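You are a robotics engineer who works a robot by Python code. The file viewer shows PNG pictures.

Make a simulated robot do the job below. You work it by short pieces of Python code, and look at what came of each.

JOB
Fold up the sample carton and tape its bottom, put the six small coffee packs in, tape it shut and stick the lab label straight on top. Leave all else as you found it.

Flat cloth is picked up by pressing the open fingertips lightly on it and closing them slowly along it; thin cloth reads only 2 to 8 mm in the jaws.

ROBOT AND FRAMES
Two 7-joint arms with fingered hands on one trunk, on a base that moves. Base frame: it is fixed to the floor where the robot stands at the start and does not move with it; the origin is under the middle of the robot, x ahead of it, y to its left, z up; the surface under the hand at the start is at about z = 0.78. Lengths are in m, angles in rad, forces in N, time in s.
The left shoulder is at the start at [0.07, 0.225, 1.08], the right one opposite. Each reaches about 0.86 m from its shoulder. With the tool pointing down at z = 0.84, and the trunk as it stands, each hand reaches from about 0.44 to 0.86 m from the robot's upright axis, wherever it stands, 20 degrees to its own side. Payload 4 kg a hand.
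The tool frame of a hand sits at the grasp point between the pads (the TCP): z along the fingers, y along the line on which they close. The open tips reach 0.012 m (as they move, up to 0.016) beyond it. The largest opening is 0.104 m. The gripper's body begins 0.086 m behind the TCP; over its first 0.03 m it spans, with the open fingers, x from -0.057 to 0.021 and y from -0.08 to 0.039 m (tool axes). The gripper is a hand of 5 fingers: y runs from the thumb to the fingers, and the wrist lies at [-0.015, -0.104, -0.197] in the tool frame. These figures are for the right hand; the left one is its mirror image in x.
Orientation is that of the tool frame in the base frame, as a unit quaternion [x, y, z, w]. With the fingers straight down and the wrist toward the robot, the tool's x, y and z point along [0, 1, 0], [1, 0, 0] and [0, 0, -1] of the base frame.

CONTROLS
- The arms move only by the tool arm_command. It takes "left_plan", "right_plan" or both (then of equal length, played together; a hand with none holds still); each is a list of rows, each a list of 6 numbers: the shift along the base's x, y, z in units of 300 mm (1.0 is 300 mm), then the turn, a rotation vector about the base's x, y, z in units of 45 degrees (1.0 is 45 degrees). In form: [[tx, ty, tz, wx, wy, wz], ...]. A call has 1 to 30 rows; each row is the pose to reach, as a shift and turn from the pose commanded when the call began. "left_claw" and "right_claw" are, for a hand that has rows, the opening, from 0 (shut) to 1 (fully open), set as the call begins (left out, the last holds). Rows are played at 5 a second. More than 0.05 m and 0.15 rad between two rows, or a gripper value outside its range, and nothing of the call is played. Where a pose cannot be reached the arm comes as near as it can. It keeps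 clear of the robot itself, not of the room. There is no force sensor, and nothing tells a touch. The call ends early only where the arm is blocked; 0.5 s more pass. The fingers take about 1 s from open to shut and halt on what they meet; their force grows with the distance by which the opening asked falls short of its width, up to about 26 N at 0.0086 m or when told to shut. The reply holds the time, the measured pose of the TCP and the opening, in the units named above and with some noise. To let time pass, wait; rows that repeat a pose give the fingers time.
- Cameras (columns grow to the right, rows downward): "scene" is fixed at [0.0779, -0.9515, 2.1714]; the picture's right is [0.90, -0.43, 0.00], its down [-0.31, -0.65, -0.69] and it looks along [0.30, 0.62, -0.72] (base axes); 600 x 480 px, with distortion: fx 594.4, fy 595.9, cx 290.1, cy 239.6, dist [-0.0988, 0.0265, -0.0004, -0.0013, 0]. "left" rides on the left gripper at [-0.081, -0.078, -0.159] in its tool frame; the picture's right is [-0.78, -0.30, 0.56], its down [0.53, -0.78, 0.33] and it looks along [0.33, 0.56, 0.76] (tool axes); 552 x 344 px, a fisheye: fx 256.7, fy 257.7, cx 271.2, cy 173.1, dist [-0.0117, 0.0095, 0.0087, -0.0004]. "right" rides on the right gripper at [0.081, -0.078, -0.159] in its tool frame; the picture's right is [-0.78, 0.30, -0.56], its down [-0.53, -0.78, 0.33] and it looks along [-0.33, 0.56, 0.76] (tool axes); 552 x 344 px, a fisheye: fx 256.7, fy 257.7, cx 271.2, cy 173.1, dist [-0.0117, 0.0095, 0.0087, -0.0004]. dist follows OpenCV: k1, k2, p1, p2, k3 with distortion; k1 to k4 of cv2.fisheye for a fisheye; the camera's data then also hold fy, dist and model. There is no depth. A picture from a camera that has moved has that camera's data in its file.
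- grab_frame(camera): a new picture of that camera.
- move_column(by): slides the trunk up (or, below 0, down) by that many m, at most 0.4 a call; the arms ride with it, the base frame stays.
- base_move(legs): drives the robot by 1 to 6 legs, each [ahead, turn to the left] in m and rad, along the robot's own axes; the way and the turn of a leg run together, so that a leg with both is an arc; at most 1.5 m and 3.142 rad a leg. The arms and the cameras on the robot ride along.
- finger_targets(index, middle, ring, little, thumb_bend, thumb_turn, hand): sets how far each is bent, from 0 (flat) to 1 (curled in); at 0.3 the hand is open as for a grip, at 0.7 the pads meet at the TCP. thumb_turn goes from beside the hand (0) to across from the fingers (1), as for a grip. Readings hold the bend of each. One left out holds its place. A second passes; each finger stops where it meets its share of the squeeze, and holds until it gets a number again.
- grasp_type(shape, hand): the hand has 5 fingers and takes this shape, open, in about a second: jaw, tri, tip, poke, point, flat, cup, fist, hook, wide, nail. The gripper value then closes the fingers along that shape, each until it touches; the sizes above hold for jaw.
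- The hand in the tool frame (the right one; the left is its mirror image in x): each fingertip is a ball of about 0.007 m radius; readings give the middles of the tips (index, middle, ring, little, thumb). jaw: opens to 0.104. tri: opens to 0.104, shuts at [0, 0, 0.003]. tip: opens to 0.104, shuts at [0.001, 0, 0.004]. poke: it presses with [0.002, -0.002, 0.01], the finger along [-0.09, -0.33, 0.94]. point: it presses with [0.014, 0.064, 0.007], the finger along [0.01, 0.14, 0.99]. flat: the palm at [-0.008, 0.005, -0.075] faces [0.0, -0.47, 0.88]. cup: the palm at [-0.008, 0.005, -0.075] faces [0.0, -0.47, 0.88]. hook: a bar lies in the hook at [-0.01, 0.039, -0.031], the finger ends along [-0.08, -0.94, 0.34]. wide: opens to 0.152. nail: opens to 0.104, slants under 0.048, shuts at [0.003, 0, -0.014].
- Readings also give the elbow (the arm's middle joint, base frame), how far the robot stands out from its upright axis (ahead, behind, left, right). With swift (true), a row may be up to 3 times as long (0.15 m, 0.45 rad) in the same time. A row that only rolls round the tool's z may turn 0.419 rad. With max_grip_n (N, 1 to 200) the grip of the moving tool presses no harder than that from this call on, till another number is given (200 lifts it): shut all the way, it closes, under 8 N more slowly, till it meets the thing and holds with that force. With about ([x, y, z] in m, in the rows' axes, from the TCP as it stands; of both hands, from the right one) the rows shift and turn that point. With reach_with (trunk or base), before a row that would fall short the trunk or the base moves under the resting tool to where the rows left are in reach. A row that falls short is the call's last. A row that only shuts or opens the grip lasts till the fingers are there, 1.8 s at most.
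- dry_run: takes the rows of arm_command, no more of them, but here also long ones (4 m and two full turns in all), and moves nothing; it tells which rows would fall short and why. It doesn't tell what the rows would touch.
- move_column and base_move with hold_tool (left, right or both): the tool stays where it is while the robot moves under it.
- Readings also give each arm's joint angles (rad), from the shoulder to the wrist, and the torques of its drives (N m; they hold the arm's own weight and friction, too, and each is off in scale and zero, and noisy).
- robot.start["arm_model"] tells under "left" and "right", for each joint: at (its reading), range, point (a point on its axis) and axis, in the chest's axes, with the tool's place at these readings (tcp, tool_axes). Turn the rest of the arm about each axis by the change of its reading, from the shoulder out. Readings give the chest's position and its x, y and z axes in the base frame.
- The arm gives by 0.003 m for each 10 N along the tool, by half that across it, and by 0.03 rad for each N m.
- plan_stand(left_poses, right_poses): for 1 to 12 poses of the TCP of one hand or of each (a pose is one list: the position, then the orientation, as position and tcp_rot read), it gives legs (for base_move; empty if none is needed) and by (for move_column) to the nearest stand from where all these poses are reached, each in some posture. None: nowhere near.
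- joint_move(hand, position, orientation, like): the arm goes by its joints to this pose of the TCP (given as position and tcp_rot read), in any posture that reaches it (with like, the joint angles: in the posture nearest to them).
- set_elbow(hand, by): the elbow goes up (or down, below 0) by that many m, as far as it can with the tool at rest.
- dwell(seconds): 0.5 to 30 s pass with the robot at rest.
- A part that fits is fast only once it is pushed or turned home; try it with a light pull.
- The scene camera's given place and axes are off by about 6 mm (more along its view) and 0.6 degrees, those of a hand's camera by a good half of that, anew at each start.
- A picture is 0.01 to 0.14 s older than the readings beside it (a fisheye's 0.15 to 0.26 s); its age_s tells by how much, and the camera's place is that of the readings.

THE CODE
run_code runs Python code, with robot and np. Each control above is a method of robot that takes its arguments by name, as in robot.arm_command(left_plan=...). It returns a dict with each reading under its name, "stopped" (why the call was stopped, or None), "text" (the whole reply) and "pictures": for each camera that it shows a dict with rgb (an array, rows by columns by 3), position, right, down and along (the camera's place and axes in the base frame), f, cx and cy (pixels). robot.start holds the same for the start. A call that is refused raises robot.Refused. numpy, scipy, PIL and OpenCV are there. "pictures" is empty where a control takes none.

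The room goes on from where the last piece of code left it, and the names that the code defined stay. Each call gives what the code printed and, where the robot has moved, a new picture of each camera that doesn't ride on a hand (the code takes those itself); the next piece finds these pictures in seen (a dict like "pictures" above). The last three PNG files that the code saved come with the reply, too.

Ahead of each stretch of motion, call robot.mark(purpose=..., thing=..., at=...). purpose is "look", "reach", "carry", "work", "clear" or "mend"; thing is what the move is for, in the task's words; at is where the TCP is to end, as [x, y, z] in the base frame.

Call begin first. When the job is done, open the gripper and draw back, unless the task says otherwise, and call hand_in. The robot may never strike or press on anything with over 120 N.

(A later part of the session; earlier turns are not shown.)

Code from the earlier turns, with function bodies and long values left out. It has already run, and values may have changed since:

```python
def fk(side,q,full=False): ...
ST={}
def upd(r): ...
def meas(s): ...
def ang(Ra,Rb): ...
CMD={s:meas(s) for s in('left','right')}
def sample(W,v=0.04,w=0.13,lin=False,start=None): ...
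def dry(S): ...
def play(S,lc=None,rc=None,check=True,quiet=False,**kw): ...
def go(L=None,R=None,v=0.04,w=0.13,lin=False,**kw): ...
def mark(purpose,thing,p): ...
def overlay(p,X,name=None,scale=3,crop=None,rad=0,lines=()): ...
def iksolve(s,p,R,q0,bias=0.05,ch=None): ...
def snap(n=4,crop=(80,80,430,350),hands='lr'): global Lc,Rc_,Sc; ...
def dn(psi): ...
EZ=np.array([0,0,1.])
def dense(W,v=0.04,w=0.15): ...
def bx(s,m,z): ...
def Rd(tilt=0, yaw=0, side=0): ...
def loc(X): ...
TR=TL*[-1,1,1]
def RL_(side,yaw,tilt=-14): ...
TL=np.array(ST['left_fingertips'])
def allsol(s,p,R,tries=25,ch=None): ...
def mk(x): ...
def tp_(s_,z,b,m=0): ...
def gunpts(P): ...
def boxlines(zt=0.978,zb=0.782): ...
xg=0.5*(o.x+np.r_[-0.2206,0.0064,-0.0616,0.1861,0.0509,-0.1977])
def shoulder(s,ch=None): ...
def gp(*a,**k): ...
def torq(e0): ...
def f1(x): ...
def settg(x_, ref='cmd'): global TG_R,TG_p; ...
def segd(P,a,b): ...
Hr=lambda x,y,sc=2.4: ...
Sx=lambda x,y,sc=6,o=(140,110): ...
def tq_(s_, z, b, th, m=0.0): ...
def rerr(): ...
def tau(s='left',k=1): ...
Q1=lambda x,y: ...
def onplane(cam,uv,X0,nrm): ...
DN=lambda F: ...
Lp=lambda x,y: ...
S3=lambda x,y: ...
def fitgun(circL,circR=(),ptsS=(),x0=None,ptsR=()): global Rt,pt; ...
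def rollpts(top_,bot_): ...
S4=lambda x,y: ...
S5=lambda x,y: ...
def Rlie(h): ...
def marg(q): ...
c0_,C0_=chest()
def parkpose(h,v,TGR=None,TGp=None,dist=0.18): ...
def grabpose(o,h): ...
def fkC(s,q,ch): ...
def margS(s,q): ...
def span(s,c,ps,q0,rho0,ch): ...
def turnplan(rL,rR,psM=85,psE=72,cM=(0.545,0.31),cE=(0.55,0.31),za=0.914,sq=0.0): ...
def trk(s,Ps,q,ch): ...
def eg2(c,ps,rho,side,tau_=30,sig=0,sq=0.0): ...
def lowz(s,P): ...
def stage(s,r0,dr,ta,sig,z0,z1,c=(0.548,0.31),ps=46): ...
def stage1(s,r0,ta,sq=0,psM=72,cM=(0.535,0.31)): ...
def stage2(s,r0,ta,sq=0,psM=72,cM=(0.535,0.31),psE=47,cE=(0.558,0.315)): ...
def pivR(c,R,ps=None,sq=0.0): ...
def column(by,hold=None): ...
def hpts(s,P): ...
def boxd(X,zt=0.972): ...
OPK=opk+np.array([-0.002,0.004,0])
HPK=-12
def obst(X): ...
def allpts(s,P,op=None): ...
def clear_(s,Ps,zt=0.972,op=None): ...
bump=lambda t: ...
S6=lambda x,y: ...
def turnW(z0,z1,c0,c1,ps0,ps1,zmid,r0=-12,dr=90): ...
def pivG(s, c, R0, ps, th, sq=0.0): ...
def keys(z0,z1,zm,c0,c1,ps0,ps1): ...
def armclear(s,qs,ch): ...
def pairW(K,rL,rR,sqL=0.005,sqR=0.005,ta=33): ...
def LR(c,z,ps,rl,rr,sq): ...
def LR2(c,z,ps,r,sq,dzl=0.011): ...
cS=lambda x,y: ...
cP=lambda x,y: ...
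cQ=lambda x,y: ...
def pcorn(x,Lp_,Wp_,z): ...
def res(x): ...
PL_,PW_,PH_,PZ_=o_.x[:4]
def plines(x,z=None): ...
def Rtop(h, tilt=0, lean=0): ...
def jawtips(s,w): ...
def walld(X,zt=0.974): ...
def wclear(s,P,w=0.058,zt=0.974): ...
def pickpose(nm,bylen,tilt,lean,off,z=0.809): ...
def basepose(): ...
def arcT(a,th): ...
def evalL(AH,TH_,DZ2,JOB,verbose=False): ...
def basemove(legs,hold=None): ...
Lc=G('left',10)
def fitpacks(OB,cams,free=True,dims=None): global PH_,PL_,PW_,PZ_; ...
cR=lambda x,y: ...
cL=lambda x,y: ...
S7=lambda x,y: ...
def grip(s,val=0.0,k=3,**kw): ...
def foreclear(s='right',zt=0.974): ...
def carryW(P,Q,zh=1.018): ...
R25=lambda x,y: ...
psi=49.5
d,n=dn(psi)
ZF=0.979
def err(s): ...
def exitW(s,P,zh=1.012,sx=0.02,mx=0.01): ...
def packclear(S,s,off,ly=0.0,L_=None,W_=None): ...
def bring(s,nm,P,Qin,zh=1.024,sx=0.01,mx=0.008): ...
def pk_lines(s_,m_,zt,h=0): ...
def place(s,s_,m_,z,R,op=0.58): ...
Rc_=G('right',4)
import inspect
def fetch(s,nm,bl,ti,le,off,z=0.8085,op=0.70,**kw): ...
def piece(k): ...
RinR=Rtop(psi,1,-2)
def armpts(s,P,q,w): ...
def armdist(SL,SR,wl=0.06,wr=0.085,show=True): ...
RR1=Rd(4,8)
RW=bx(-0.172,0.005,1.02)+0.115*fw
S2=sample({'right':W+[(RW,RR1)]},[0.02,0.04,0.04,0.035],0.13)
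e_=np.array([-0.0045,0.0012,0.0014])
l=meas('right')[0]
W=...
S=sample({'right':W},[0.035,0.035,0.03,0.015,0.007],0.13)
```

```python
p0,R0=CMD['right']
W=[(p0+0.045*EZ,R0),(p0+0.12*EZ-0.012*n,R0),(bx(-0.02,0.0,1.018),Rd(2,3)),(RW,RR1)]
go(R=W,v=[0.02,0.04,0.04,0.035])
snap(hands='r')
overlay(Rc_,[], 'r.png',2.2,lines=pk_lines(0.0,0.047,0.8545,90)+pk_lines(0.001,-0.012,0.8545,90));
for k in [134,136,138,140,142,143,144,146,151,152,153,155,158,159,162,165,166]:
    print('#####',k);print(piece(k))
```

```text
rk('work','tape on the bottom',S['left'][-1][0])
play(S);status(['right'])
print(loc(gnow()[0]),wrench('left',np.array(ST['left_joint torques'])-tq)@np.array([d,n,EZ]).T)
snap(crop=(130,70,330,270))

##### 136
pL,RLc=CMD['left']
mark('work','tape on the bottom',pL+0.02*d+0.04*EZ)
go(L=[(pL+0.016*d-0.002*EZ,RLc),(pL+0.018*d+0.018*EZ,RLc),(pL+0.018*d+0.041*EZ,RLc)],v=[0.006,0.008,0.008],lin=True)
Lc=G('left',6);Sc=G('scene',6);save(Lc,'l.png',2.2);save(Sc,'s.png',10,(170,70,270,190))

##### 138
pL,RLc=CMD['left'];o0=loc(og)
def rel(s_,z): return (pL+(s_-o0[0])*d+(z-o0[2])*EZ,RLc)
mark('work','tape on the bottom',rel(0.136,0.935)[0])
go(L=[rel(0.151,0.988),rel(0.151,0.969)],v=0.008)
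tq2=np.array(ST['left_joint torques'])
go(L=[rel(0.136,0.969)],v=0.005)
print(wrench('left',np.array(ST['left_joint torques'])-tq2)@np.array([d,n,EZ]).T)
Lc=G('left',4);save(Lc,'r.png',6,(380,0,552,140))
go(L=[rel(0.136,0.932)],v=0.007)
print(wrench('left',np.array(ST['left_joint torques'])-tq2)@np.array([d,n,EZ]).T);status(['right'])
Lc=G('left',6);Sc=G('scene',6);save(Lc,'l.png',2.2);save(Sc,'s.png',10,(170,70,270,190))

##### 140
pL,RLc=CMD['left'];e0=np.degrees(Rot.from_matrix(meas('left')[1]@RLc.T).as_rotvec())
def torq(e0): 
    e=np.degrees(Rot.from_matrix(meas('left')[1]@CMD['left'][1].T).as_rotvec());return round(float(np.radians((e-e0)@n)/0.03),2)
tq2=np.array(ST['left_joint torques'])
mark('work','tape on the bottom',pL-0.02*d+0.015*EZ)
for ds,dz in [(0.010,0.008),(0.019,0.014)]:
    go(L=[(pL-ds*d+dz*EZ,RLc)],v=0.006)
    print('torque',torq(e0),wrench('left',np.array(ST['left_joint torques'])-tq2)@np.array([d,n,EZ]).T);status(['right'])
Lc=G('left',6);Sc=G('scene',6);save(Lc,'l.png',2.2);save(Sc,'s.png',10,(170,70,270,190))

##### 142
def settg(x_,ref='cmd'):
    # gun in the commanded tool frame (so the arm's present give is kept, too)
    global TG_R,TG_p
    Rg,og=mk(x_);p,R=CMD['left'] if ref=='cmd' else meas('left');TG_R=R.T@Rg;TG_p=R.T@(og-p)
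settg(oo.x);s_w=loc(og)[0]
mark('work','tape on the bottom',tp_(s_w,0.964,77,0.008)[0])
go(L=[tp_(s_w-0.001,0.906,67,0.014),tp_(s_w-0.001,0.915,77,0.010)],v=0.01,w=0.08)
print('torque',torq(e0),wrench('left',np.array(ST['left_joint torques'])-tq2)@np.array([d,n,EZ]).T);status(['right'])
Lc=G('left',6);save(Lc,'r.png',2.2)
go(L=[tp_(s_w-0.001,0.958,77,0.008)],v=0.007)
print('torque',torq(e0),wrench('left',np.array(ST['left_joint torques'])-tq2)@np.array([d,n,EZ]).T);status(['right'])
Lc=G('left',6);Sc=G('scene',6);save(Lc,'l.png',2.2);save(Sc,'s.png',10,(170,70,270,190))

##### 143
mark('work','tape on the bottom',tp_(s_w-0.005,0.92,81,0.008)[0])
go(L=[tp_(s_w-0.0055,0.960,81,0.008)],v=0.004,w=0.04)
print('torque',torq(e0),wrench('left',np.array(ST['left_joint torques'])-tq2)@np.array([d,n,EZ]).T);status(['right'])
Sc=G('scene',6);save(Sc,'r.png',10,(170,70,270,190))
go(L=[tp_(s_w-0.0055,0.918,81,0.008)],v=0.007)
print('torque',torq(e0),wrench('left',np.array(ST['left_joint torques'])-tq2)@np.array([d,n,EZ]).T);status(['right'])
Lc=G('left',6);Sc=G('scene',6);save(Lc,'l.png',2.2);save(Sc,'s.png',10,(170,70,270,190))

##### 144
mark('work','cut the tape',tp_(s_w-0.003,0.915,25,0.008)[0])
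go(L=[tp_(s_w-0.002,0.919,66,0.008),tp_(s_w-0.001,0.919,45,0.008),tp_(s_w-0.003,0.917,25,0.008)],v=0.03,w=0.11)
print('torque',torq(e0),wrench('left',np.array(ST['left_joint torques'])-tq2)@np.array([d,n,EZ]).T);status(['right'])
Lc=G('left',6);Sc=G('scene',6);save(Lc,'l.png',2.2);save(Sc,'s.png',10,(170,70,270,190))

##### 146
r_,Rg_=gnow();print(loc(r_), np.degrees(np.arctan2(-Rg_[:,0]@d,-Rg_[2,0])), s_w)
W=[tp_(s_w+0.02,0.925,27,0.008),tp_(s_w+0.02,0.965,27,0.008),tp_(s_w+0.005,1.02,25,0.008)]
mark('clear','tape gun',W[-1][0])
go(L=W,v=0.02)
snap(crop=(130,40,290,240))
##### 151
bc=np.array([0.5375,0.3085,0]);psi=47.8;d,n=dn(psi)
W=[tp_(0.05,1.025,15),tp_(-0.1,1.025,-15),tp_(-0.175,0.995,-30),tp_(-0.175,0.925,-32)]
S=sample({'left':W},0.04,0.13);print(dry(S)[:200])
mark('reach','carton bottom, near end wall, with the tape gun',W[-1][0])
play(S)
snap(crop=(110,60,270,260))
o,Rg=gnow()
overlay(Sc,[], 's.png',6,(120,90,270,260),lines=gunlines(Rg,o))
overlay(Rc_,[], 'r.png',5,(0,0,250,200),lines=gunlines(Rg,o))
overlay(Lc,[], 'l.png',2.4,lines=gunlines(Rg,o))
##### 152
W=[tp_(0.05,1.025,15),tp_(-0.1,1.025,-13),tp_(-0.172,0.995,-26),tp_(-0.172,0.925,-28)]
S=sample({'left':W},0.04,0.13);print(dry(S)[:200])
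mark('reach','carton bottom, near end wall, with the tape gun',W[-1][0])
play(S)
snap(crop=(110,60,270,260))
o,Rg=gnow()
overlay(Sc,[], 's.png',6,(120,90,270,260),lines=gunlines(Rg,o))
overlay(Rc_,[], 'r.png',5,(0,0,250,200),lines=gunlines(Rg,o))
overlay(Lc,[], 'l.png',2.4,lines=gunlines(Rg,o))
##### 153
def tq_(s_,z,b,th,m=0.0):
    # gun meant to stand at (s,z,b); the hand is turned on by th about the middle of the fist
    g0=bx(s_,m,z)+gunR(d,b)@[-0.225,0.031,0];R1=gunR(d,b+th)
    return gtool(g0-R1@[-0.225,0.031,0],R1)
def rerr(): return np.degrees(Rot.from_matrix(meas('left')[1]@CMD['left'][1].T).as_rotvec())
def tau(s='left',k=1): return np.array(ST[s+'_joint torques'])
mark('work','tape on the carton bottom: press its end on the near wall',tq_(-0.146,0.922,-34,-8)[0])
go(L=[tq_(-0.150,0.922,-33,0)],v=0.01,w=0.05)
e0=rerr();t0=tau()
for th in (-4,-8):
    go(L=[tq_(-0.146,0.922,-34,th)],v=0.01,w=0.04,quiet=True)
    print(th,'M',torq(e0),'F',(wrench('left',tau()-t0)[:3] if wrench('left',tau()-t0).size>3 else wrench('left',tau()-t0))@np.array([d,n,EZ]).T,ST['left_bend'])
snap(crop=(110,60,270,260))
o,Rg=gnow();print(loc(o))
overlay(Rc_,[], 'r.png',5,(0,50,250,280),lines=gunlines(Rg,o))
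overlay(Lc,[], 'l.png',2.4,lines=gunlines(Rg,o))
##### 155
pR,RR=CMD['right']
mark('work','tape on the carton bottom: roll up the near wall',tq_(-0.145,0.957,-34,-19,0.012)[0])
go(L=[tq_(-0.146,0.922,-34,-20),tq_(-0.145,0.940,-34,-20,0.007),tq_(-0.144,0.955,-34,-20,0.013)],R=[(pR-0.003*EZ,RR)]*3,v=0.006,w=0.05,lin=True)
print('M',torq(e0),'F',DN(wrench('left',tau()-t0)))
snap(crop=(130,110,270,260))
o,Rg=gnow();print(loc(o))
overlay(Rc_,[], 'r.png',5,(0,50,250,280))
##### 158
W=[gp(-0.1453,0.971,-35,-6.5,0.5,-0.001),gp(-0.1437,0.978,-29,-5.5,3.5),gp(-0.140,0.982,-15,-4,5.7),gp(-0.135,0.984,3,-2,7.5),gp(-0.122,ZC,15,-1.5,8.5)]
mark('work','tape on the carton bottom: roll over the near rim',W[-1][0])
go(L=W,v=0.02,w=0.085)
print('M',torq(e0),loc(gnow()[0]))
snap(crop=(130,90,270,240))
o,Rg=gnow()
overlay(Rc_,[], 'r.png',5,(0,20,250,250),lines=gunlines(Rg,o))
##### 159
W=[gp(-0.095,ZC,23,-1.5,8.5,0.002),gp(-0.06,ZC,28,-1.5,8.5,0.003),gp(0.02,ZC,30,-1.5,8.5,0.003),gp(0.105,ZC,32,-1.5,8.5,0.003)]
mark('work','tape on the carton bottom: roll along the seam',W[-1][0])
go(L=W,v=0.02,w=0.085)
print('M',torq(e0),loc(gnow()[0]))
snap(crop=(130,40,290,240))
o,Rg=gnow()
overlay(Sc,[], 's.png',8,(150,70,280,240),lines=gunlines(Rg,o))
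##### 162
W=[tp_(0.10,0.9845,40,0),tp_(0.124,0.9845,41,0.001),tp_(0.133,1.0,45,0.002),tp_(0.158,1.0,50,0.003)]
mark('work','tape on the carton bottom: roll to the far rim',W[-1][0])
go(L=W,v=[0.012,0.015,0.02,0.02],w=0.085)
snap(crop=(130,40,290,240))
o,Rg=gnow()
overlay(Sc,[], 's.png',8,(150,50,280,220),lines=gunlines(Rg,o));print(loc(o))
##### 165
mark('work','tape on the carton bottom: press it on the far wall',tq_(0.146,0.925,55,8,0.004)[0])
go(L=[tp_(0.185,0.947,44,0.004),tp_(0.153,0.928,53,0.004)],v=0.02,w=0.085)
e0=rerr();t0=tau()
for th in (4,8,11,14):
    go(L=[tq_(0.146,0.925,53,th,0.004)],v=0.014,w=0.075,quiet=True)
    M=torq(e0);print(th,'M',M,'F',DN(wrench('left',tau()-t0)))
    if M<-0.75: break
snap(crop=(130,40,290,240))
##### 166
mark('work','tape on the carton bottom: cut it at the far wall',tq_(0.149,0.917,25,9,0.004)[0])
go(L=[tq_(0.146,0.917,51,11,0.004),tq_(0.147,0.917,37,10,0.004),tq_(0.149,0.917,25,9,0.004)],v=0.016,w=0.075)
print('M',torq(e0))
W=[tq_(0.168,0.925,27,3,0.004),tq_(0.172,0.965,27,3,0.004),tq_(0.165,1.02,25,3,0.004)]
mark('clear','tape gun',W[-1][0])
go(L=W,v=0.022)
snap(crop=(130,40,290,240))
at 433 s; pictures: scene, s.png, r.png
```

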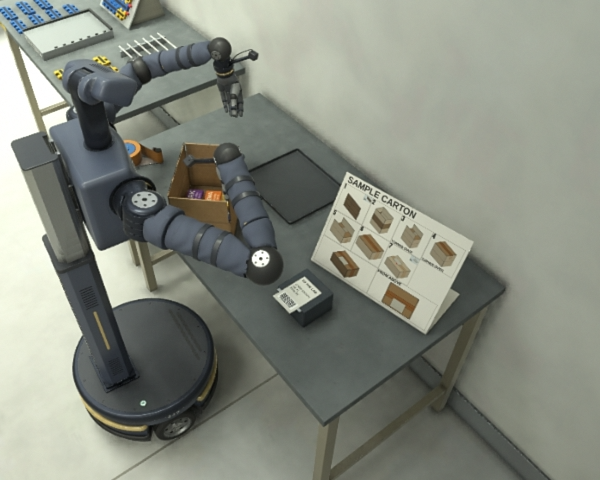

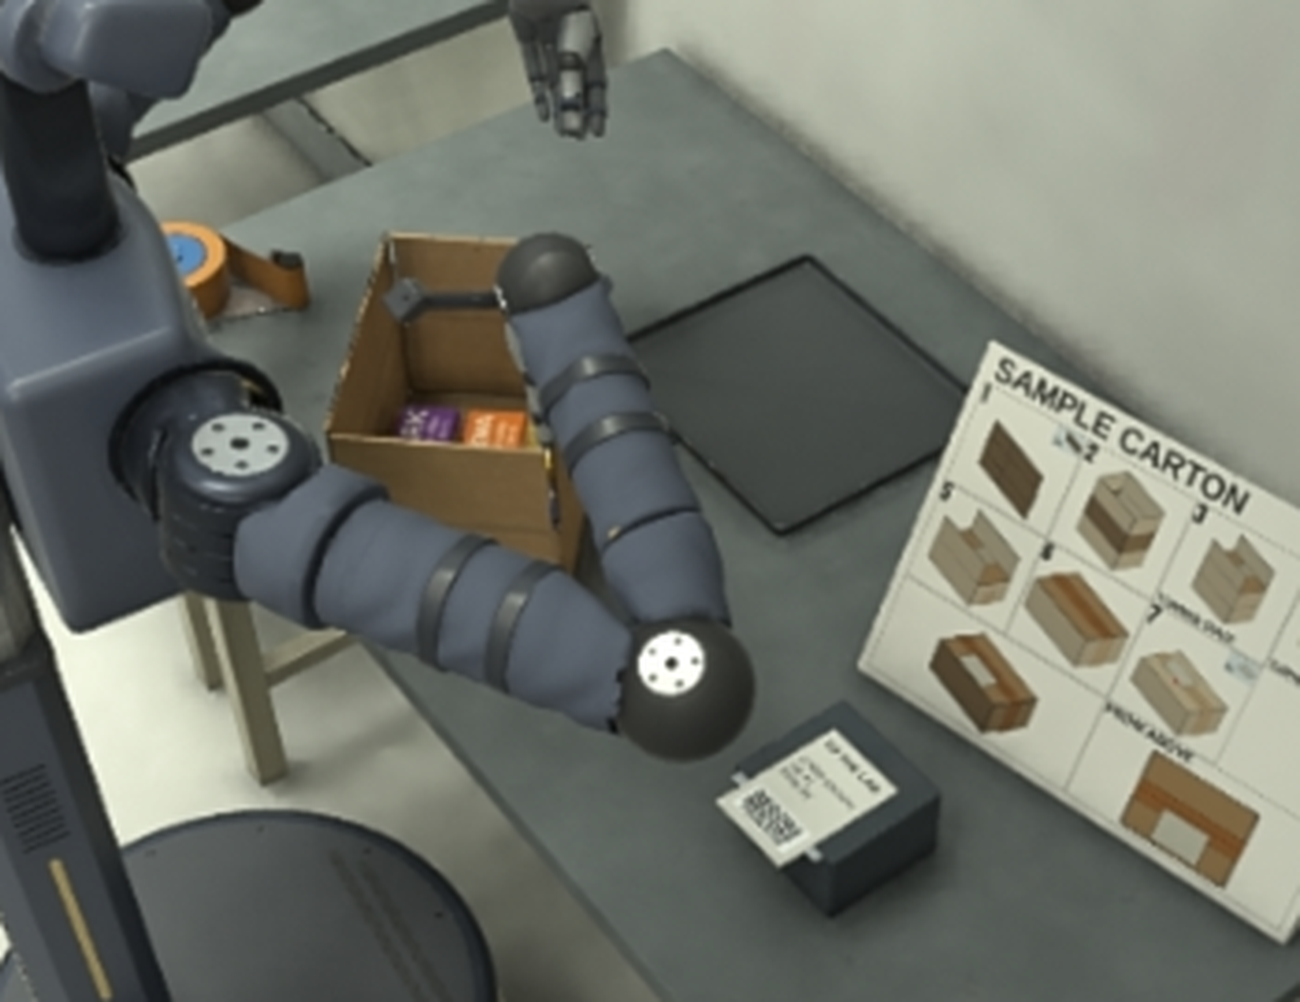

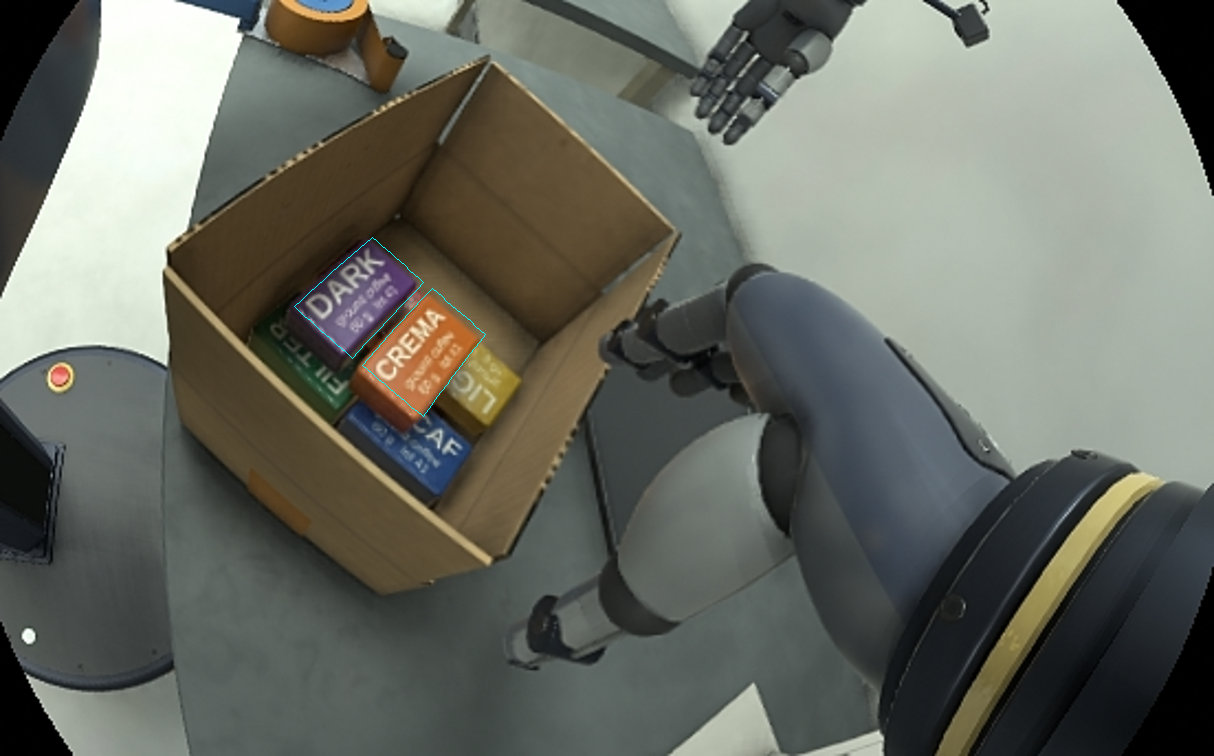

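```python
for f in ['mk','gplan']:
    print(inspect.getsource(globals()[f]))
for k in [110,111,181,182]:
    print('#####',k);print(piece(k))
snap(n=8)
overlay(Rc_,[], 'r.png',5,(60,10,330,280),lines=boxlines(0.885)[:12:3])
overlay(Lc,[], 'l.png',5,(200,200,420,344),lines=boxlines(0.885)[:12:3]);
```

```text
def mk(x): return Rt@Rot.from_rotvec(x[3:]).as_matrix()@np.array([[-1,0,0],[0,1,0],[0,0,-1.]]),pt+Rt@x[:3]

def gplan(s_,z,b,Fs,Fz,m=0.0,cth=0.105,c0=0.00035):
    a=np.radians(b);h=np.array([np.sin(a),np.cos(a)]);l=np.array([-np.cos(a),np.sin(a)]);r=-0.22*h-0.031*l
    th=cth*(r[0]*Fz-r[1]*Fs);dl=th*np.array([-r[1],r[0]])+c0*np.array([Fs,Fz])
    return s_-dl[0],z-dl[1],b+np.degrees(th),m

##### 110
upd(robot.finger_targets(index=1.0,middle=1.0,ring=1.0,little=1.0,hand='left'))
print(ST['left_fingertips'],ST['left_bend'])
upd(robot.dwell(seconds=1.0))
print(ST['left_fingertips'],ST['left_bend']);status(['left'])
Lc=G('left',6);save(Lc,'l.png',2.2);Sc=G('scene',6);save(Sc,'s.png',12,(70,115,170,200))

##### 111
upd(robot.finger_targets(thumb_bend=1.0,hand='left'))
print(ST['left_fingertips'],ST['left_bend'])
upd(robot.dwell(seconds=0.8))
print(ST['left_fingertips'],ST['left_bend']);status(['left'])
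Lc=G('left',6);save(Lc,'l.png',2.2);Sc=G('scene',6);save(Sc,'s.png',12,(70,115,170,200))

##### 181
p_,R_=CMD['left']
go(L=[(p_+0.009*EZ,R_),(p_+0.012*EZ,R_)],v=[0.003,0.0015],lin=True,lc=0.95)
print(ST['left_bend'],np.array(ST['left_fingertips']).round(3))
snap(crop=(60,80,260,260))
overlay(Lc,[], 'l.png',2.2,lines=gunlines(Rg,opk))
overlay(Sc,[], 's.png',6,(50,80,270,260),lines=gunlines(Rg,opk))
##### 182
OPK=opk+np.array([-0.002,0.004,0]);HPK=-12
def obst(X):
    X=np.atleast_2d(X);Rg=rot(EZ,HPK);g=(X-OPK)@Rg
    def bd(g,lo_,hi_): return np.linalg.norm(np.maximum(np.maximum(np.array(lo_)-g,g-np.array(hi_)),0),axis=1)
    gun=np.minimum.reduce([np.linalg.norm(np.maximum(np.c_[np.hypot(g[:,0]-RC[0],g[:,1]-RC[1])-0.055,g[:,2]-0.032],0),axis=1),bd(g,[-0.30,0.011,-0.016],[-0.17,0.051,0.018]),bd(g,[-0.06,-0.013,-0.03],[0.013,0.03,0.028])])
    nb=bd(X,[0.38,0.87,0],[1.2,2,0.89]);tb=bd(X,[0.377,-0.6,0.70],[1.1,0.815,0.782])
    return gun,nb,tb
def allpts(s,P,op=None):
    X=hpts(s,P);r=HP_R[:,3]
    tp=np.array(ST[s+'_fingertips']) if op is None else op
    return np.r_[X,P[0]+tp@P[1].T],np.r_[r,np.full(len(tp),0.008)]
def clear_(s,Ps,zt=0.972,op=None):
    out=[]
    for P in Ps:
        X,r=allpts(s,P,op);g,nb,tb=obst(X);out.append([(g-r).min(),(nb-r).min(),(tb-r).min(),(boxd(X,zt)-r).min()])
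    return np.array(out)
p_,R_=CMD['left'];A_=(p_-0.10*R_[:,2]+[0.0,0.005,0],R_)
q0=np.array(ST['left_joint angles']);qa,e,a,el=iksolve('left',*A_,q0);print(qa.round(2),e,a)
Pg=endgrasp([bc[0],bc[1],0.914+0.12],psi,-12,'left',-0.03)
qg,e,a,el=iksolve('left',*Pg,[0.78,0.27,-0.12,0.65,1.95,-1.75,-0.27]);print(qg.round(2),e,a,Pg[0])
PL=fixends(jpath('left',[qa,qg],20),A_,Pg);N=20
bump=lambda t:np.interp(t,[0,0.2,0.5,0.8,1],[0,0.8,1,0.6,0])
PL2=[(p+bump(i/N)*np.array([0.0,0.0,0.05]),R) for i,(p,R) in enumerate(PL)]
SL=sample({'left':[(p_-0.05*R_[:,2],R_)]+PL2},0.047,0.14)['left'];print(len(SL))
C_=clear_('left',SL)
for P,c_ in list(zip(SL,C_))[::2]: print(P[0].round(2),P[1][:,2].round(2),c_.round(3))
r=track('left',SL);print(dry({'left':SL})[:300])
at 436 s; pictures: s.png, r.png, l.png
```

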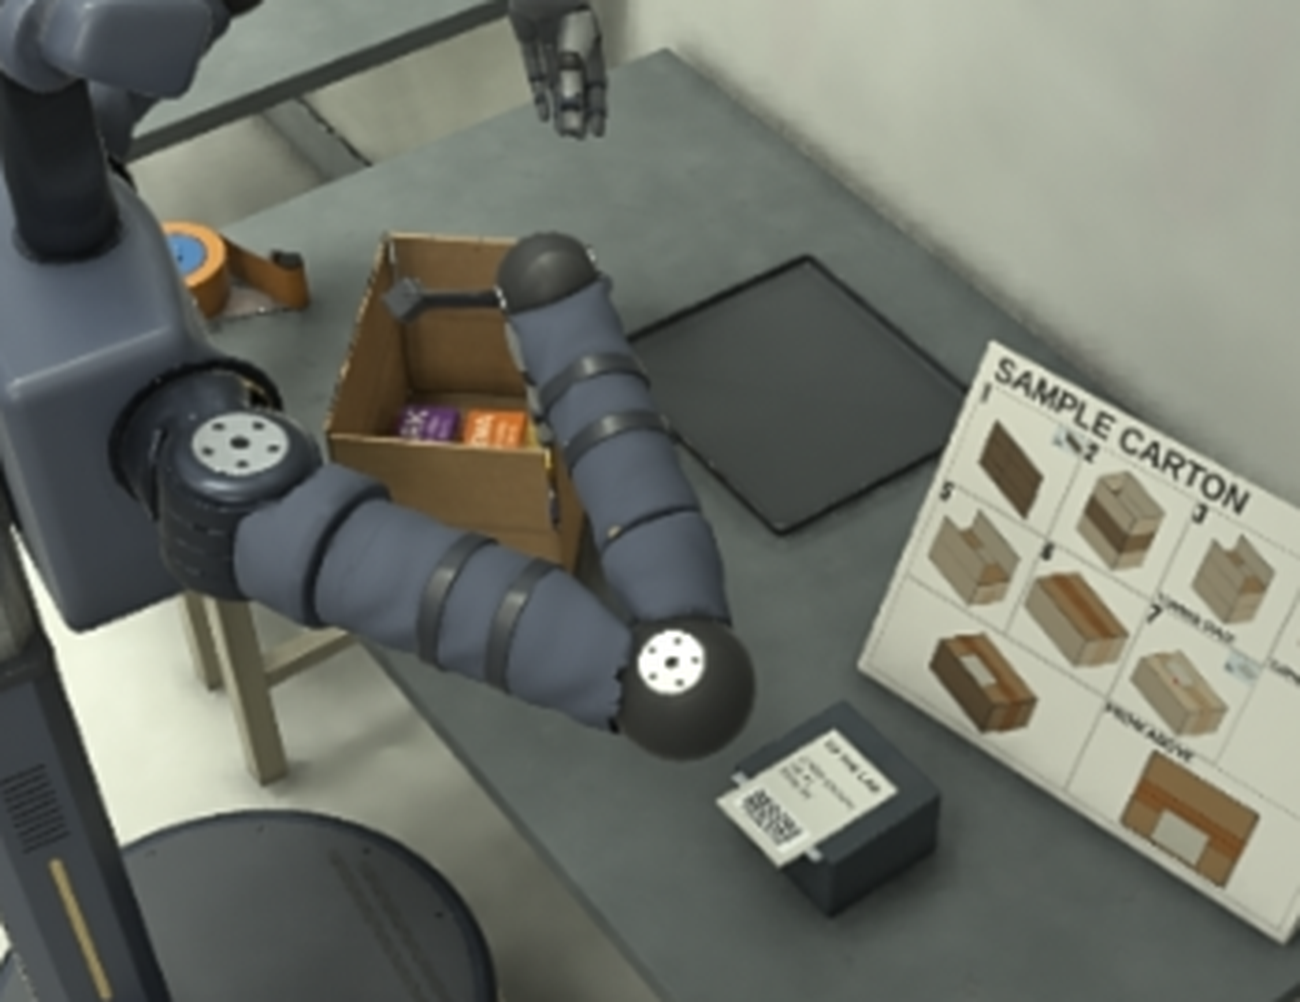

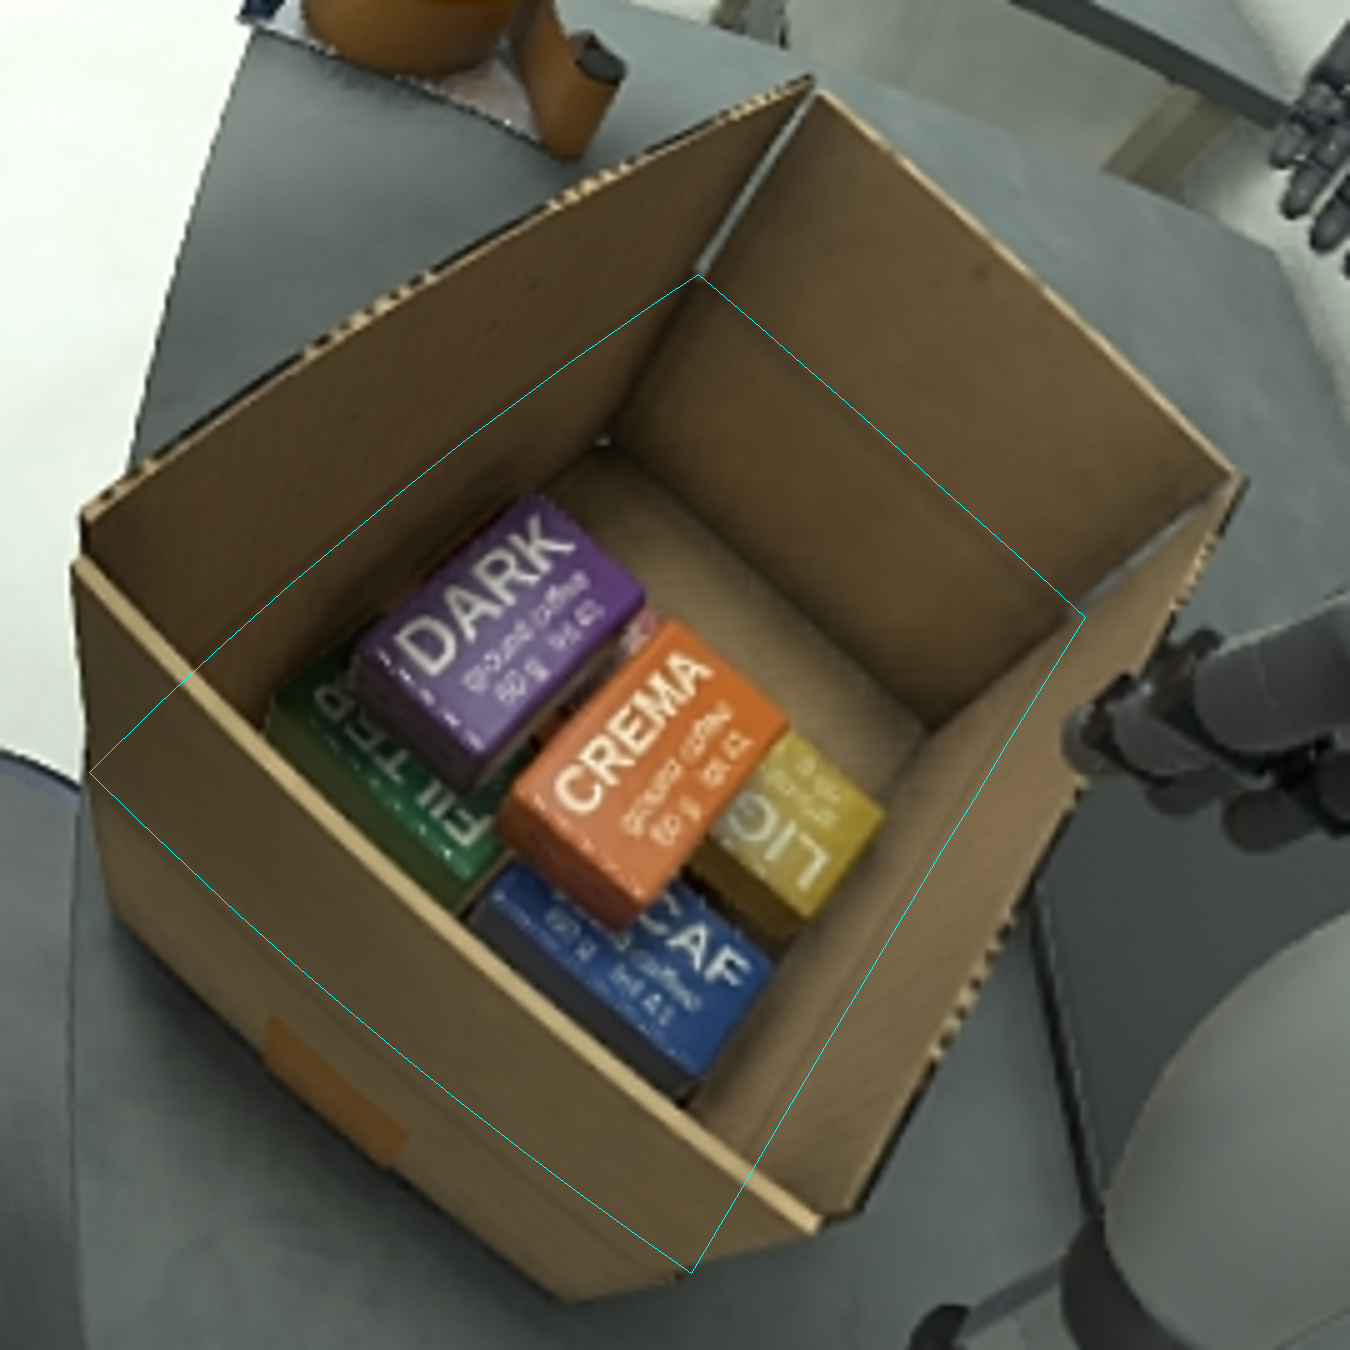

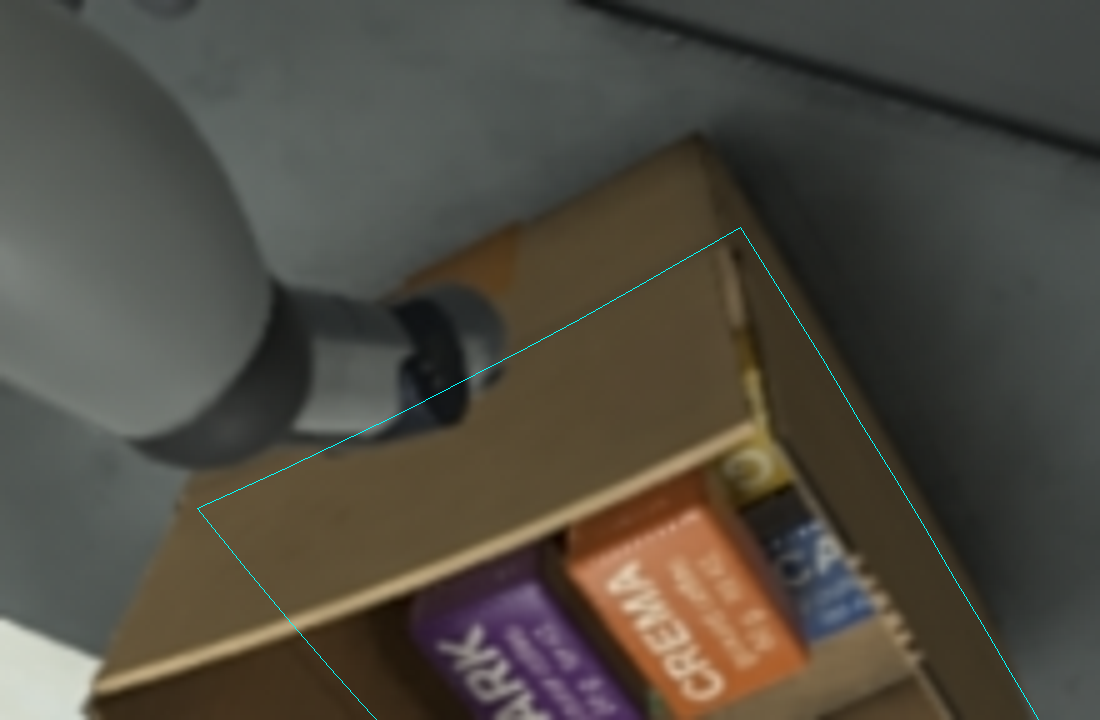

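```python
ZH=0.887
def shutballs(s):
    t=(TR if s=='right' else TL);sg=1 if s=='right' else -1
    b=[[*x,0.007] for x in t]
    for x_,dz in((0.008,0),(-0.011,0),(-0.029,-0.003),(-0.045,-0.014)):
        b+=[[sg*x_,0.021,-0.014+dz,0.009],[sg*x_,0.040,-0.044+dz*0.7,0.011]]
    return np.array(b)
def flapP(s,hinge,inw,phi,r,R,gap=0.0):
    a=np.radians(phi);e=np.cos(a)*EZ+np.sin(a)*inw;m=np.sin(a)*EZ-np.cos(a)*inw
    b=shutballs(s);X=b[:,:3]@R.T;rr=r+X@e;ok=rr<0.09+b[:,3];ex=np.maximum(rr-0.09,0)
    dep=(-X@m+np.sqrt(np.maximum(b[:,3]**2-ex**2,0)))[ok].max()
    return hinge+r*e+m*(dep+0.002+gap),R
def spL(phi,tl,r=0.06,gap=0): return flapP('left',bx(0.131,-0.008,ZH-0.002),-d,phi,r,Rd(tl,0,-8),gap)
def spR(phi,tr,r=0.06,gap=0,yaw=8): return flapP('right',bx(-0.131,0.008,ZH-0.002),d,phi,r,Rd(tr,yaw),gap)
def lpL(phi,s,r,side,yaw=-20,gap=0): return flapP('left',bx(s,0.0905,ZH),-n,phi,r,RL_(side,yaw),gap)
def lpR(phi,s,r,h=47,ti=-22,le=-4,gap=0): return flapP('right',bx(s,-0.0905,ZH),n,phi,r,Rtop(psi+h,ti,le),gap)
def pressR(s,m,z,h=47,ti=-20,le=-4):
    R=Rtop(psi+h,ti,le);b=TR[:3]@R.T;p=bx(s,m,0)-b[1];p[2]=z+0.007-b[:,2].min();return p,R
pt,Rt=np.zeros(3),np.eye(3);Rg,og=mk(xg);TG_R,TG_p=Rg,og
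SFL=[spL(0,-35,0.066,0.015),spL(0,-35,0.066),spL(30,-30,0.064),spL(65,-20),spL(90,-10),spL(115,-2),spL(138,2,0.058)]
SFR=[spR(0,8,0.066,0.015),spR(0,8,0.066),spR(30,8,0.064),spR(65,6),spR(90,3),spR(115,-2,yaw=4),spR(138,-6,0.058,yaw=0)]
LFL=[lpL(0,0.015,0.058,-30,-20,0.02),lpL(30,0.015,0.055,-28),lpL(60,0.015,0.05,-24),lpL(90,0.015,0.045,-18)]
LFR=[lpR(0,0.03,0.058,gap=0.02),lpR(30,0.03,0.058),lpR(60,0.035,0.06),lpR(86,0.04,0.062),pressR(0.09,-0.003,0.889),pressR(0.0,-0.066,0.889,57,-25)]
ZC=0.902
TP=[tp_(-0.172,0.93,-26),tp_(-0.172,0.838,-28),tq_(-0.146,0.838,-34,-20),tq_(-0.144,0.872,-34,-20),gp(-0.14,ZC-0.003,-15,-4,5.7),gp(-0.122,ZC,15,-1.5,8.5),gp(0.02,ZC,30,-1.5,8.5),gp(0.105,ZC,32,-1.5,8.5),tp_(0.158,0.915,50),tq_(0.146,0.84,53,11),tq_(0.149,0.835,25,9),tq_(0.165,0.94,25,3)]
GB=grabpose(OPK,HPK);GBs=[(GB[0]+0.1*EZ,GB[1]),GB]
for z in (1.12,1.17,1.22):
    ch=(np.array([0.082,0.324,z]),C0_);print('== z',z)
    for nm,s,W,q0 in [('short L','left',SFL,ST['left_joint angles']),('short R','right',SFR,ST['right_joint angles']),('long L','left',LFL,ST['left_joint angles']),('long R','right',LFR,[1.2,0.6,-1,1.6,1.2,-0.5,-0.5]),('grab','left',GBs,[-0.72,0.26,0.02,2.08,2.31,1.38,-1.46]),('tape','left',TP,[2.2,0.3,-1.8,1.98,0.2,-0.05,0.2])]:
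        q,e,a,el=iksolve(s,*W[0],np.array(q0),ch=ch,bias=0.05);qs,E,els=trk(s,dense(W),q,ch)
        print(nm,'E',round(max(e,E),4),'marg',round(min(margS(s,x) for x in qs),2),qs[0].round(2),qs[-1].round(2),'elb zmin',els[:,2].min().round(2))
```

```text
== z 1.12
short L E 0.0 marg 0.13 [ 1.5   0.72 -1.32  1.61  1.45 -1.65  1.82] [ 1.5   0.38 -1.73  1.9   0.93 -1.88  2.49] elb zmin 1.09
short R E 0.0115 marg 0.06 [ 1.16  1.14 -1.06  2.45  1.47 -1.02  0.19] [ 1.14  0.65 -1.33  2.19  1.01 -1.27  0.54] elb zmin 1.01
long L E 0.1786 marg 0.4 [ 1.79  0.45 -1.64  1.64  1.54 -1.61  1.86] [ 1.7   0.3  -1.71  1.64  1.35 -1.58  2.02] elb zmin 1.16
long R E 0.0723 marg 0.43 [ 1.54  0.7  -1.73  1.92  1.2  -0.35  0.01] [ 1.46  0.72 -1.73  2.08  1.2  -0.41 -0.1 ] elb zmin 1.09
grab E 0.1239 marg 0.05 [ 0.36 -0.14  0.6   2.08  2.03  1.92 -2.75] [-0.07 -0.03  0.49  2.08  2.48  1.83 -2.37] elb zmin 0.79
tape E 0.0 marg 0.2 [ 1.9  -0.01 -1.51  2.06  0.9  -0.79 -0.81] [ 1.37  0.9  -1.2   1.31 -0.05  1.04  0.31] elb zmin 1.0
== z 1.17
short L E 0.0 marg 0.11 [ 1.35  0.72 -1.27  1.62  1.35 -1.61  1.82] [ 1.3   0.38 -1.67  1.85  0.74 -1.9   2.43] elb zmin 1.09
short R E 0.0102 marg 0.06 [ 0.96  1.14 -1.07  2.45  1.29 -0.94  0.15] [ 0.96  0.64 -1.29  2.14  0.87 -1.24  0.46] elb zmin 1.02
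long L E 0.1815 marg 0.47 [ 1.63  0.44 -1.67  1.64  1.39 -1.53  1.89] [ 1.55  0.3  -1.73  1.64  1.19 -1.54  2.07] elb zmin 1.16
long R E 0.0 marg 0.52 [ 1.13  0.29 -0.87  0.96  1.9  -1.48 -1.23] [ 0.94  0.37 -0.87  1.24  1.93 -1.48 -1.26] elb zmin 0.99
grab E 0.1071 marg 0.05 [ 0.22 -0.06  0.63  2.08  2.29  1.96 -2.71] [-0.32  0.03  0.36  2.08  2.61  1.65 -2.07] elb zmin 0.84
tape E 0.0 marg 0.2 [ 1.74 -0.03 -1.57  2.09  0.72 -0.83 -0.79] [ 1.27  0.89 -1.18  1.31 -0.04  1.06  0.21] elb zmin 1.02
== z 1.22
short L E 0.0 marg 0.13 [ 1.25  0.71 -1.27  1.61  1.27 -1.54  1.8 ] [ 1.12  0.38 -1.6   1.77  0.56 -1.87  2.37] elb zmin 1.08
short R E 0.0029 marg 0.06 [ 0.75  1.13 -1.06  2.45  1.07 -0.87  0.15] [ 0.79  0.62 -1.24  2.07  0.75 -1.2   0.37] elb zmin 1.03
long L E 0.1827 marg 0.23 [ 1.45  0.44 -1.69  1.64  1.2  -1.44  1.94] [ 1.27  0.65 -1.75  2.29  0.52 -1.56  2.41] elb zmin 1.14
long R E 1.0 marg 0.57 [ 0.97  0.66 -1.2   1.83  1.2  -0.69 -0.37] [ 0.91  0.35 -0.94  1.14  1.94 -1.44 -1.39] elb zmin 1.03
grab E 0.0966 marg 0.07 [-0.14  0.13  0.38  2.08  2.63  1.93 -2.21] [-0.61 -0.01  0.36  2.29  2.75  1.44 -1.97] elb zmin 0.89
tape E 0.0003 marg 0.17 [ 1.55 -0.03 -1.62  2.09  0.57 -0.88 -0.85] [ 1.17  0.87 -1.17  1.28 -0.05  1.09  0.12] elb zmin 1.06
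at 436 s; pictures: none, as the robot has not moved
```

```python
print([ (loc(P[0]).round(3)) for P in LFL]);print([ (loc(P[0]).round(3)) for P in LFR]);print(GB[0])
for z in (1.12,1.22,1.27):
    ch=(np.array([0.082,0.324,z]),C0_);print('== z',z)
    for nm,s,P in [('longL0','left',LFL[0]),('longL90','left',LFL[-1]),('longR0','right',LFR[0]),('hold','right',LFR[-2]),('grab','left',GB),('grabhov','left',GBs[0])]:
        print(nm,'dist',np.linalg.norm(P[0]+P[1]@[0.015 if s=='left' else -0.015,-0.104,-0.197]-shoulder(s,ch)).round(3),[(q.round(2).tolist(),el.round(2).tolist()) for q,el in allsol(s,*P,tries=14,ch=ch)][:3])
```

```text
[array([0.015, 0.13 , 0.945]), array([0.015, 0.072, 0.94 ]), array([0.015, 0.053, 0.923]), array([0.015, 0.046, 0.906])]
[array([ 0.03 , -0.136,  0.945]), array([ 0.03 , -0.073,  0.944]), array([ 0.035, -0.045,  0.928]), array([ 0.04 , -0.03 ,  0.904]), array([0.081, 0.003, 0.899]), array([-0.01 , -0.062,  0.899])]
[0.338  0.7228 0.7625]
== z 1.12
longL0 dist 0.158 []
longL90 dist 0.277 []
longR0 dist 0.581 [([1.37, 0.39, -1.26, 1.0, -0.86, 1.35, 1.9], [0.43, -0.04, 1.06]), ([1.21, 0.31, -0.87, 1.0, 1.94, -1.51, -1.15], [0.43, -0.02, 1.02])]
hold dist 0.527 [([1.1, 0.24, -1.05, 1.34, 1.82, -1.19, -0.89], [0.42, 0.01, 0.98]), ([1.49, 0.32, -1.68, 1.34, -0.69, 0.85, 2.0], [0.44, -0.02, 1.09])]
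grab dist 0.223 []
grabhov dist 0.166 []
== z 1.22
longL0 dist 0.195 []
longL90 dist 0.303 [([1.5, 0.59, -1.99, 2.29, -2.55, 1.45, -0.56], [0.47, 0.69, 1.19]), ([0.87, 0.64, -1.33, 2.29, 0.37, -1.71, 2.1], [0.4, 0.7, 1.05]), ([0.31, 0.35, -0.75, 2.29, 0.01, -1.82, 1.5], [0.29, 0.63, 0.92])]
longR0 dist 0.595 [([1.1, 0.29, -0.95, 0.89, 1.94, -1.43, -1.35], [0.41, -0.01, 1.08]), ([1.18, 0.33, -1.17, 0.89, -0.99, 1.34, 1.75], [0.42, -0.02, 1.11])]
hold dist 0.55 [([0.94, 0.19, -1.05, 1.21, 1.75, -1.15, -1.08], [0.4, 0.02, 1.04]), ([1.3, 0.27, -1.68, 1.21, -0.74, 0.82, 1.84], [0.44, -0.0, 1.13])]
grab dist 0.303 [([-0.75, 0.71, 0.0, 2.29, -0.1, -1.64, 1.92], [0.04, 0.77, 1.02])]
grabhov dist 0.223 []
== z 1.27
longL0 dist 0.228 []
longL90 dist 0.327 [([-0.08, -0.08, -0.4, 2.2, 2.81, 1.54, -2.18], [0.16, 0.51, 0.94]), ([1.34, 0.59, -1.99, 2.2, -2.7, 1.43, -0.58], [0.46, 0.69, 1.2]), ([0.22, 0.38, -0.77, 2.2, -0.05, -1.65, 1.52], [0.26, 0.64, 0.97])]
longR0 dist 0.608 [([1.18, 0.3, -1.34, 0.77, -0.85, 1.29, 1.6], [0.42, -0.01, 1.15]), ([1.01, 0.21, -0.83, 0.77, 1.81, -1.46, -1.45], [0.41, 0.01, 1.11])]
hold dist 0.568 [([1.32, 0.2, -1.91, 1.09, -0.42, 0.76, 1.58], [0.44, 0.02, 1.18]), ([0.79, 0.1, -0.86, 1.09, 1.56, -1.24, -1.2], [0.37, 0.05, 1.05])]
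grab dist 0.347 [([-0.66, 0.16, 0.22, 2.13, 2.76, 1.38, -1.71], [-0.01, 0.61, 1.0]), ([-0.66, 0.16, 0.22, 2.13, -0.38, -1.38, 1.44], [-0.01, 0.62, 1.0]), ([-0.29, 1.19, -0.8, 2.13, 0.12, -1.55, 2.56], [0.17, 0.84, 1.14])]
grabhov dist 0.261 []
at 436 s; pictures: none, as the robot has not moved
```

```python
ch=(np.array([0.082,0.324,1.24]),C0_)
def fkc(s,q,ch): p,r=fk(s,q);return ch[0]+ch[1]@p,ch[1]@r
LFL=[flapP('left',bx(0.035,0.0905,ZH),-n,ph,r,RL_(sd,yw,ti),g) for ph,r,sd,yw,ti,g in[(0,0.058,-18,-5,-22,0.02),(30,0.055,-18,-8,-20,0),(60,0.05,-18,-14,-17,0),(90,0.045,-18,-20,-14,0)]]
for nm,s,W,q0 in [('short L','left',SFL,ST['left_joint angles']),('short R','right',SFR,ST['right_joint angles']),('long L','left',LFL,ST['left_joint angles']),('long R','right',LFR,[1.1,0.29,-0.95,0.89,1.94,-1.43,-1.35]),('tape','left',TP,[2.2,0.3,-1.8,1.98,0.2,-0.05,0.2])]:
    q,e,a,el=iksolve(s,*W[0],np.array(q0),ch=ch,bias=0.05);qs,E,els=trk(s,dense(W),q,ch)
    print(nm,'E',round(max(e,E),4),'marg',round(min(margS(s,x) for x in qs),2),qs[0].round(2),qs[-1].round(2),'elb zmin',els[:,2].min().round(2))
GH=(GB[0]+0.085*EZ,GB[1]);PT=tp_(-0.172,0.94,-10)
qt,e,a,el=iksolve('left',*PT,[1.55,0.1,-1.62,2.09,0.5,-0.5,-0.4],ch=ch);print('tape hover',qt.round(2),e,el.round(2))
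for nm,q0 in(('nonflip',[-0.66,0.16,0.22,2.13,-0.38,-1.38,1.44]),('flip',[-0.66,0.16,0.22,2.13,2.76,1.38,-1.71])):
    qg,e,a,el=iksolve('left',*GB,q0,ch=ch);qh,e2,a2,el2=iksolve('left',*GH,qg,ch=ch);print(nm,qg.round(2),round(e,4),el.round(2),qh.round(2),round(e2,4),round(a2,3))
    Ps=[fkc('left',qh+(qt-qh)*t,ch) for t in np.linspace(0,1,9)]
    print(' total turn',sum(np.degrees(ang(a[1],b[1])) for a,b in zip(Ps[:-1],Ps[1:])).round(),'direct',np.degrees(ang(Ps[0][1],Ps[-1][1])).round())
    for P in Ps: print('  ',{k:v.round(2).tolist() for k,v in gunpts(P).items() if k!='roll'})
```

```text
short L E 0.0 marg 0.15 [ 1.22  0.71 -1.28  1.6   1.24 -1.5   1.8 ] [ 1.06  0.37 -1.58  1.73  0.49 -1.85  2.35] elb zmin 1.09
short R E 0.0 marg 0.07 [ 0.81  1.15 -1.22  2.44  0.98 -0.79  0.2 ] [ 0.81  0.62 -1.32  2.03  0.73 -1.13  0.4 ] elb zmin 1.05
long L E 0.1312 marg 0.25 [ 1.39  0.57 -1.64  1.64  1.37 -1.5   1.95] [ 1.13  0.72 -1.66  2.24  0.44 -1.51  2.3 ] elb zmin 1.13
long R E 0.0 marg 0.53 [ 1.04  0.24 -0.85  0.85  1.84 -1.46 -1.38] [ 0.85  0.31 -0.86  1.1   1.86 -1.48 -1.42] elb zmin 1.03
tape E 0.0059 marg 0.19 [ 1.46 -0.03 -1.63  2.09  0.51 -0.89 -0.89] [ 1.13  0.86 -1.16  1.26 -0.05  1.11  0.09] elb zmin 1.07
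tape hover [ 1.39  0.22 -1.53  2.17  0.5  -0.65 -0.83] 5.956474379690594e-06 [0.5  0.57 1.18]
nonflip [-0.66  0.14  0.26  2.22 -0.36 -1.45  1.36] 0.0 [-0.01  0.61  0.97] [-0.54  0.69  0.05  2.22 -0.   -1.85  1.74] 0.0585 0.119
 total turn 254.0 direct 135.0
   {'roller': [0.6, 0.71, 0.84], 'butt': [0.3, 0.73, 0.89], 'tcp': [0.37, 0.74, 0.8], 'wrist': [0.36, 0.64, 1.0], 'cam': [0.46, 0.65, 0.95]}
   {'roller': [0.64, 0.51, 0.86], 'butt': [0.38, 0.67, 0.88], 'tcp': [0.45, 0.63, 0.8], 'wrist': [0.4, 0.58, 1.01], 'cam': [0.49, 0.54, 0.97]}
   {'roller': [0.61, 0.33, 0.92], 'butt': [0.47, 0.6, 0.9], 'tcp': [0.51, 0.52, 0.84], 'wrist': [0.43, 0.53, 1.04], 'cam': [0.49, 0.44, 1.01]}
   {'roller': [0.53, 0.21, 0.99], 'butt': [0.54, 0.51, 0.96], 'tcp': [0.56, 0.42, 0.89], 'wrist': [0.44, 0.47, 1.08], 'cam': [0.46, 0.37, 1.05]}
   {'roller': [0.43, 0.14, 1.02], 'butt': [0.58, 0.4, 1.03], 'tcp': [0.58, 0.32, 0.96], 'wrist': [0.45, 0.42, 1.12], 'cam': [0.42, 0.32, 1.09]}
   {'roller': [0.36, 0.13, 1.01], 'butt': [0.58, 0.3, 1.12], 'tcp': [0.57, 0.23, 1.04], 'wrist': [0.44, 0.37, 1.16], 'cam': [0.39, 0.29, 1.1]}
   {'roller': [0.34, 0.15, 0.97], 'butt': [0.53, 0.22, 1.19], 'tcp': [0.53, 0.16, 1.09], 'wrist': [0.42, 0.33, 1.19], 'cam': [0.38, 0.28, 1.1]}
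   {'roller': [0.37, 0.17, 0.94], 'butt': [0.46, 0.15, 1.23], 'tcp': [0.48, 0.11, 1.13], 'wrist': [0.4, 0.3, 1.21], 'cam': [0.38, 0.27, 1.1]}
   {'roller': [0.43, 0.18, 0.94], 'butt': [0.38, 0.12, 1.23], 'tcp': [0.43, 0.07, 1.14], 'wrist': [0.38, 0.28, 1.21], 'cam': [0.4, 0.26, 1.11]}
flip [-0.66  0.14  0.26  2.22  2.78  1.45 -1.78] 0.0 [-0.01  0.61  0.97] [-0.44  0.18  0.3   2.22  2.78  1.75 -1.95] 0.0585 0.119
 total turn 268.0 direct 135.0
   {'roller': [0.6, 0.71, 0.84], 'butt': [0.3, 0.73, 0.89], 'tcp': [0.37, 0.74, 0.8], 'wrist': [0.36, 0.64, 1.0], 'cam': [0.46, 0.65, 0.95]}
   {'roller': [0.71, 0.6, 1.02], 'butt': [0.43, 0.69, 0.93], 'tcp': [0.54, 0.7, 0.89], 'wrist': [0.42, 0.57, 1.03], 'cam': [0.52, 0.57, 1.04]}
   {'roller': [0.71, 0.46, 1.21], 'butt': [0.54, 0.63, 1.03], 'tcp': [0.65, 0.61, 1.05], 'wrist': [0.45, 0.51, 1.08], 'cam': [0.54, 0.47, 1.13]}
   {'roller': [0.6, 0.3, 1.34], 'butt': [0.59, 0.54, 1.16], 'tcp': [0.66, 0.48, 1.22], 'wrist': [0.46, 0.44, 1.13], 'cam': [0.5, 0.38, 1.2]}
   {'roller': [0.44, 0.16, 1.36], 'butt': [0.57, 0.42, 1.28], 'tcp': [0.59, 0.33, 1.34], 'wrist': [0.45, 0.39, 1.18], 'cam': [0.44, 0.3, 1.23]}
   {'roller': [0.31, 0.09, 1.27], 'butt': [0.5, 0.31, 1.35], 'tcp': [0.48, 0.2, 1.37], 'wrist': [0.43, 0.34, 1.21], 'cam': [0.38, 0.25, 1.21]}
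   {'roller': [0.27, 0.07, 1.12], 'butt': [0.41, 0.21, 1.35], 'tcp': [0.39, 0.11, 1.31], 'wrist': [0.41, 0.31, 1.22], 'cam': [0.36, 0.23, 1.17]}
   {'roller': [0.32, 0.11, 1.0], 'butt': [0.37, 0.15, 1.29], 'tcp': [0.37, 0.07, 1.22], 'wrist': [0.39, 0.29, 1.22], 'cam': [0.37, 0.24, 1.13]}
   {'roller': [0.43, 0.18, 0.94], 'butt': [0.38, 0.12, 1.23], 'tcp': [0.43, 0.07, 1.14], 'wrist': [0.38, 0.28, 1.21], 'cam': [0.4, 0.26, 1.11]}
at 436 s; pictures: none, as the robot has not moved
```

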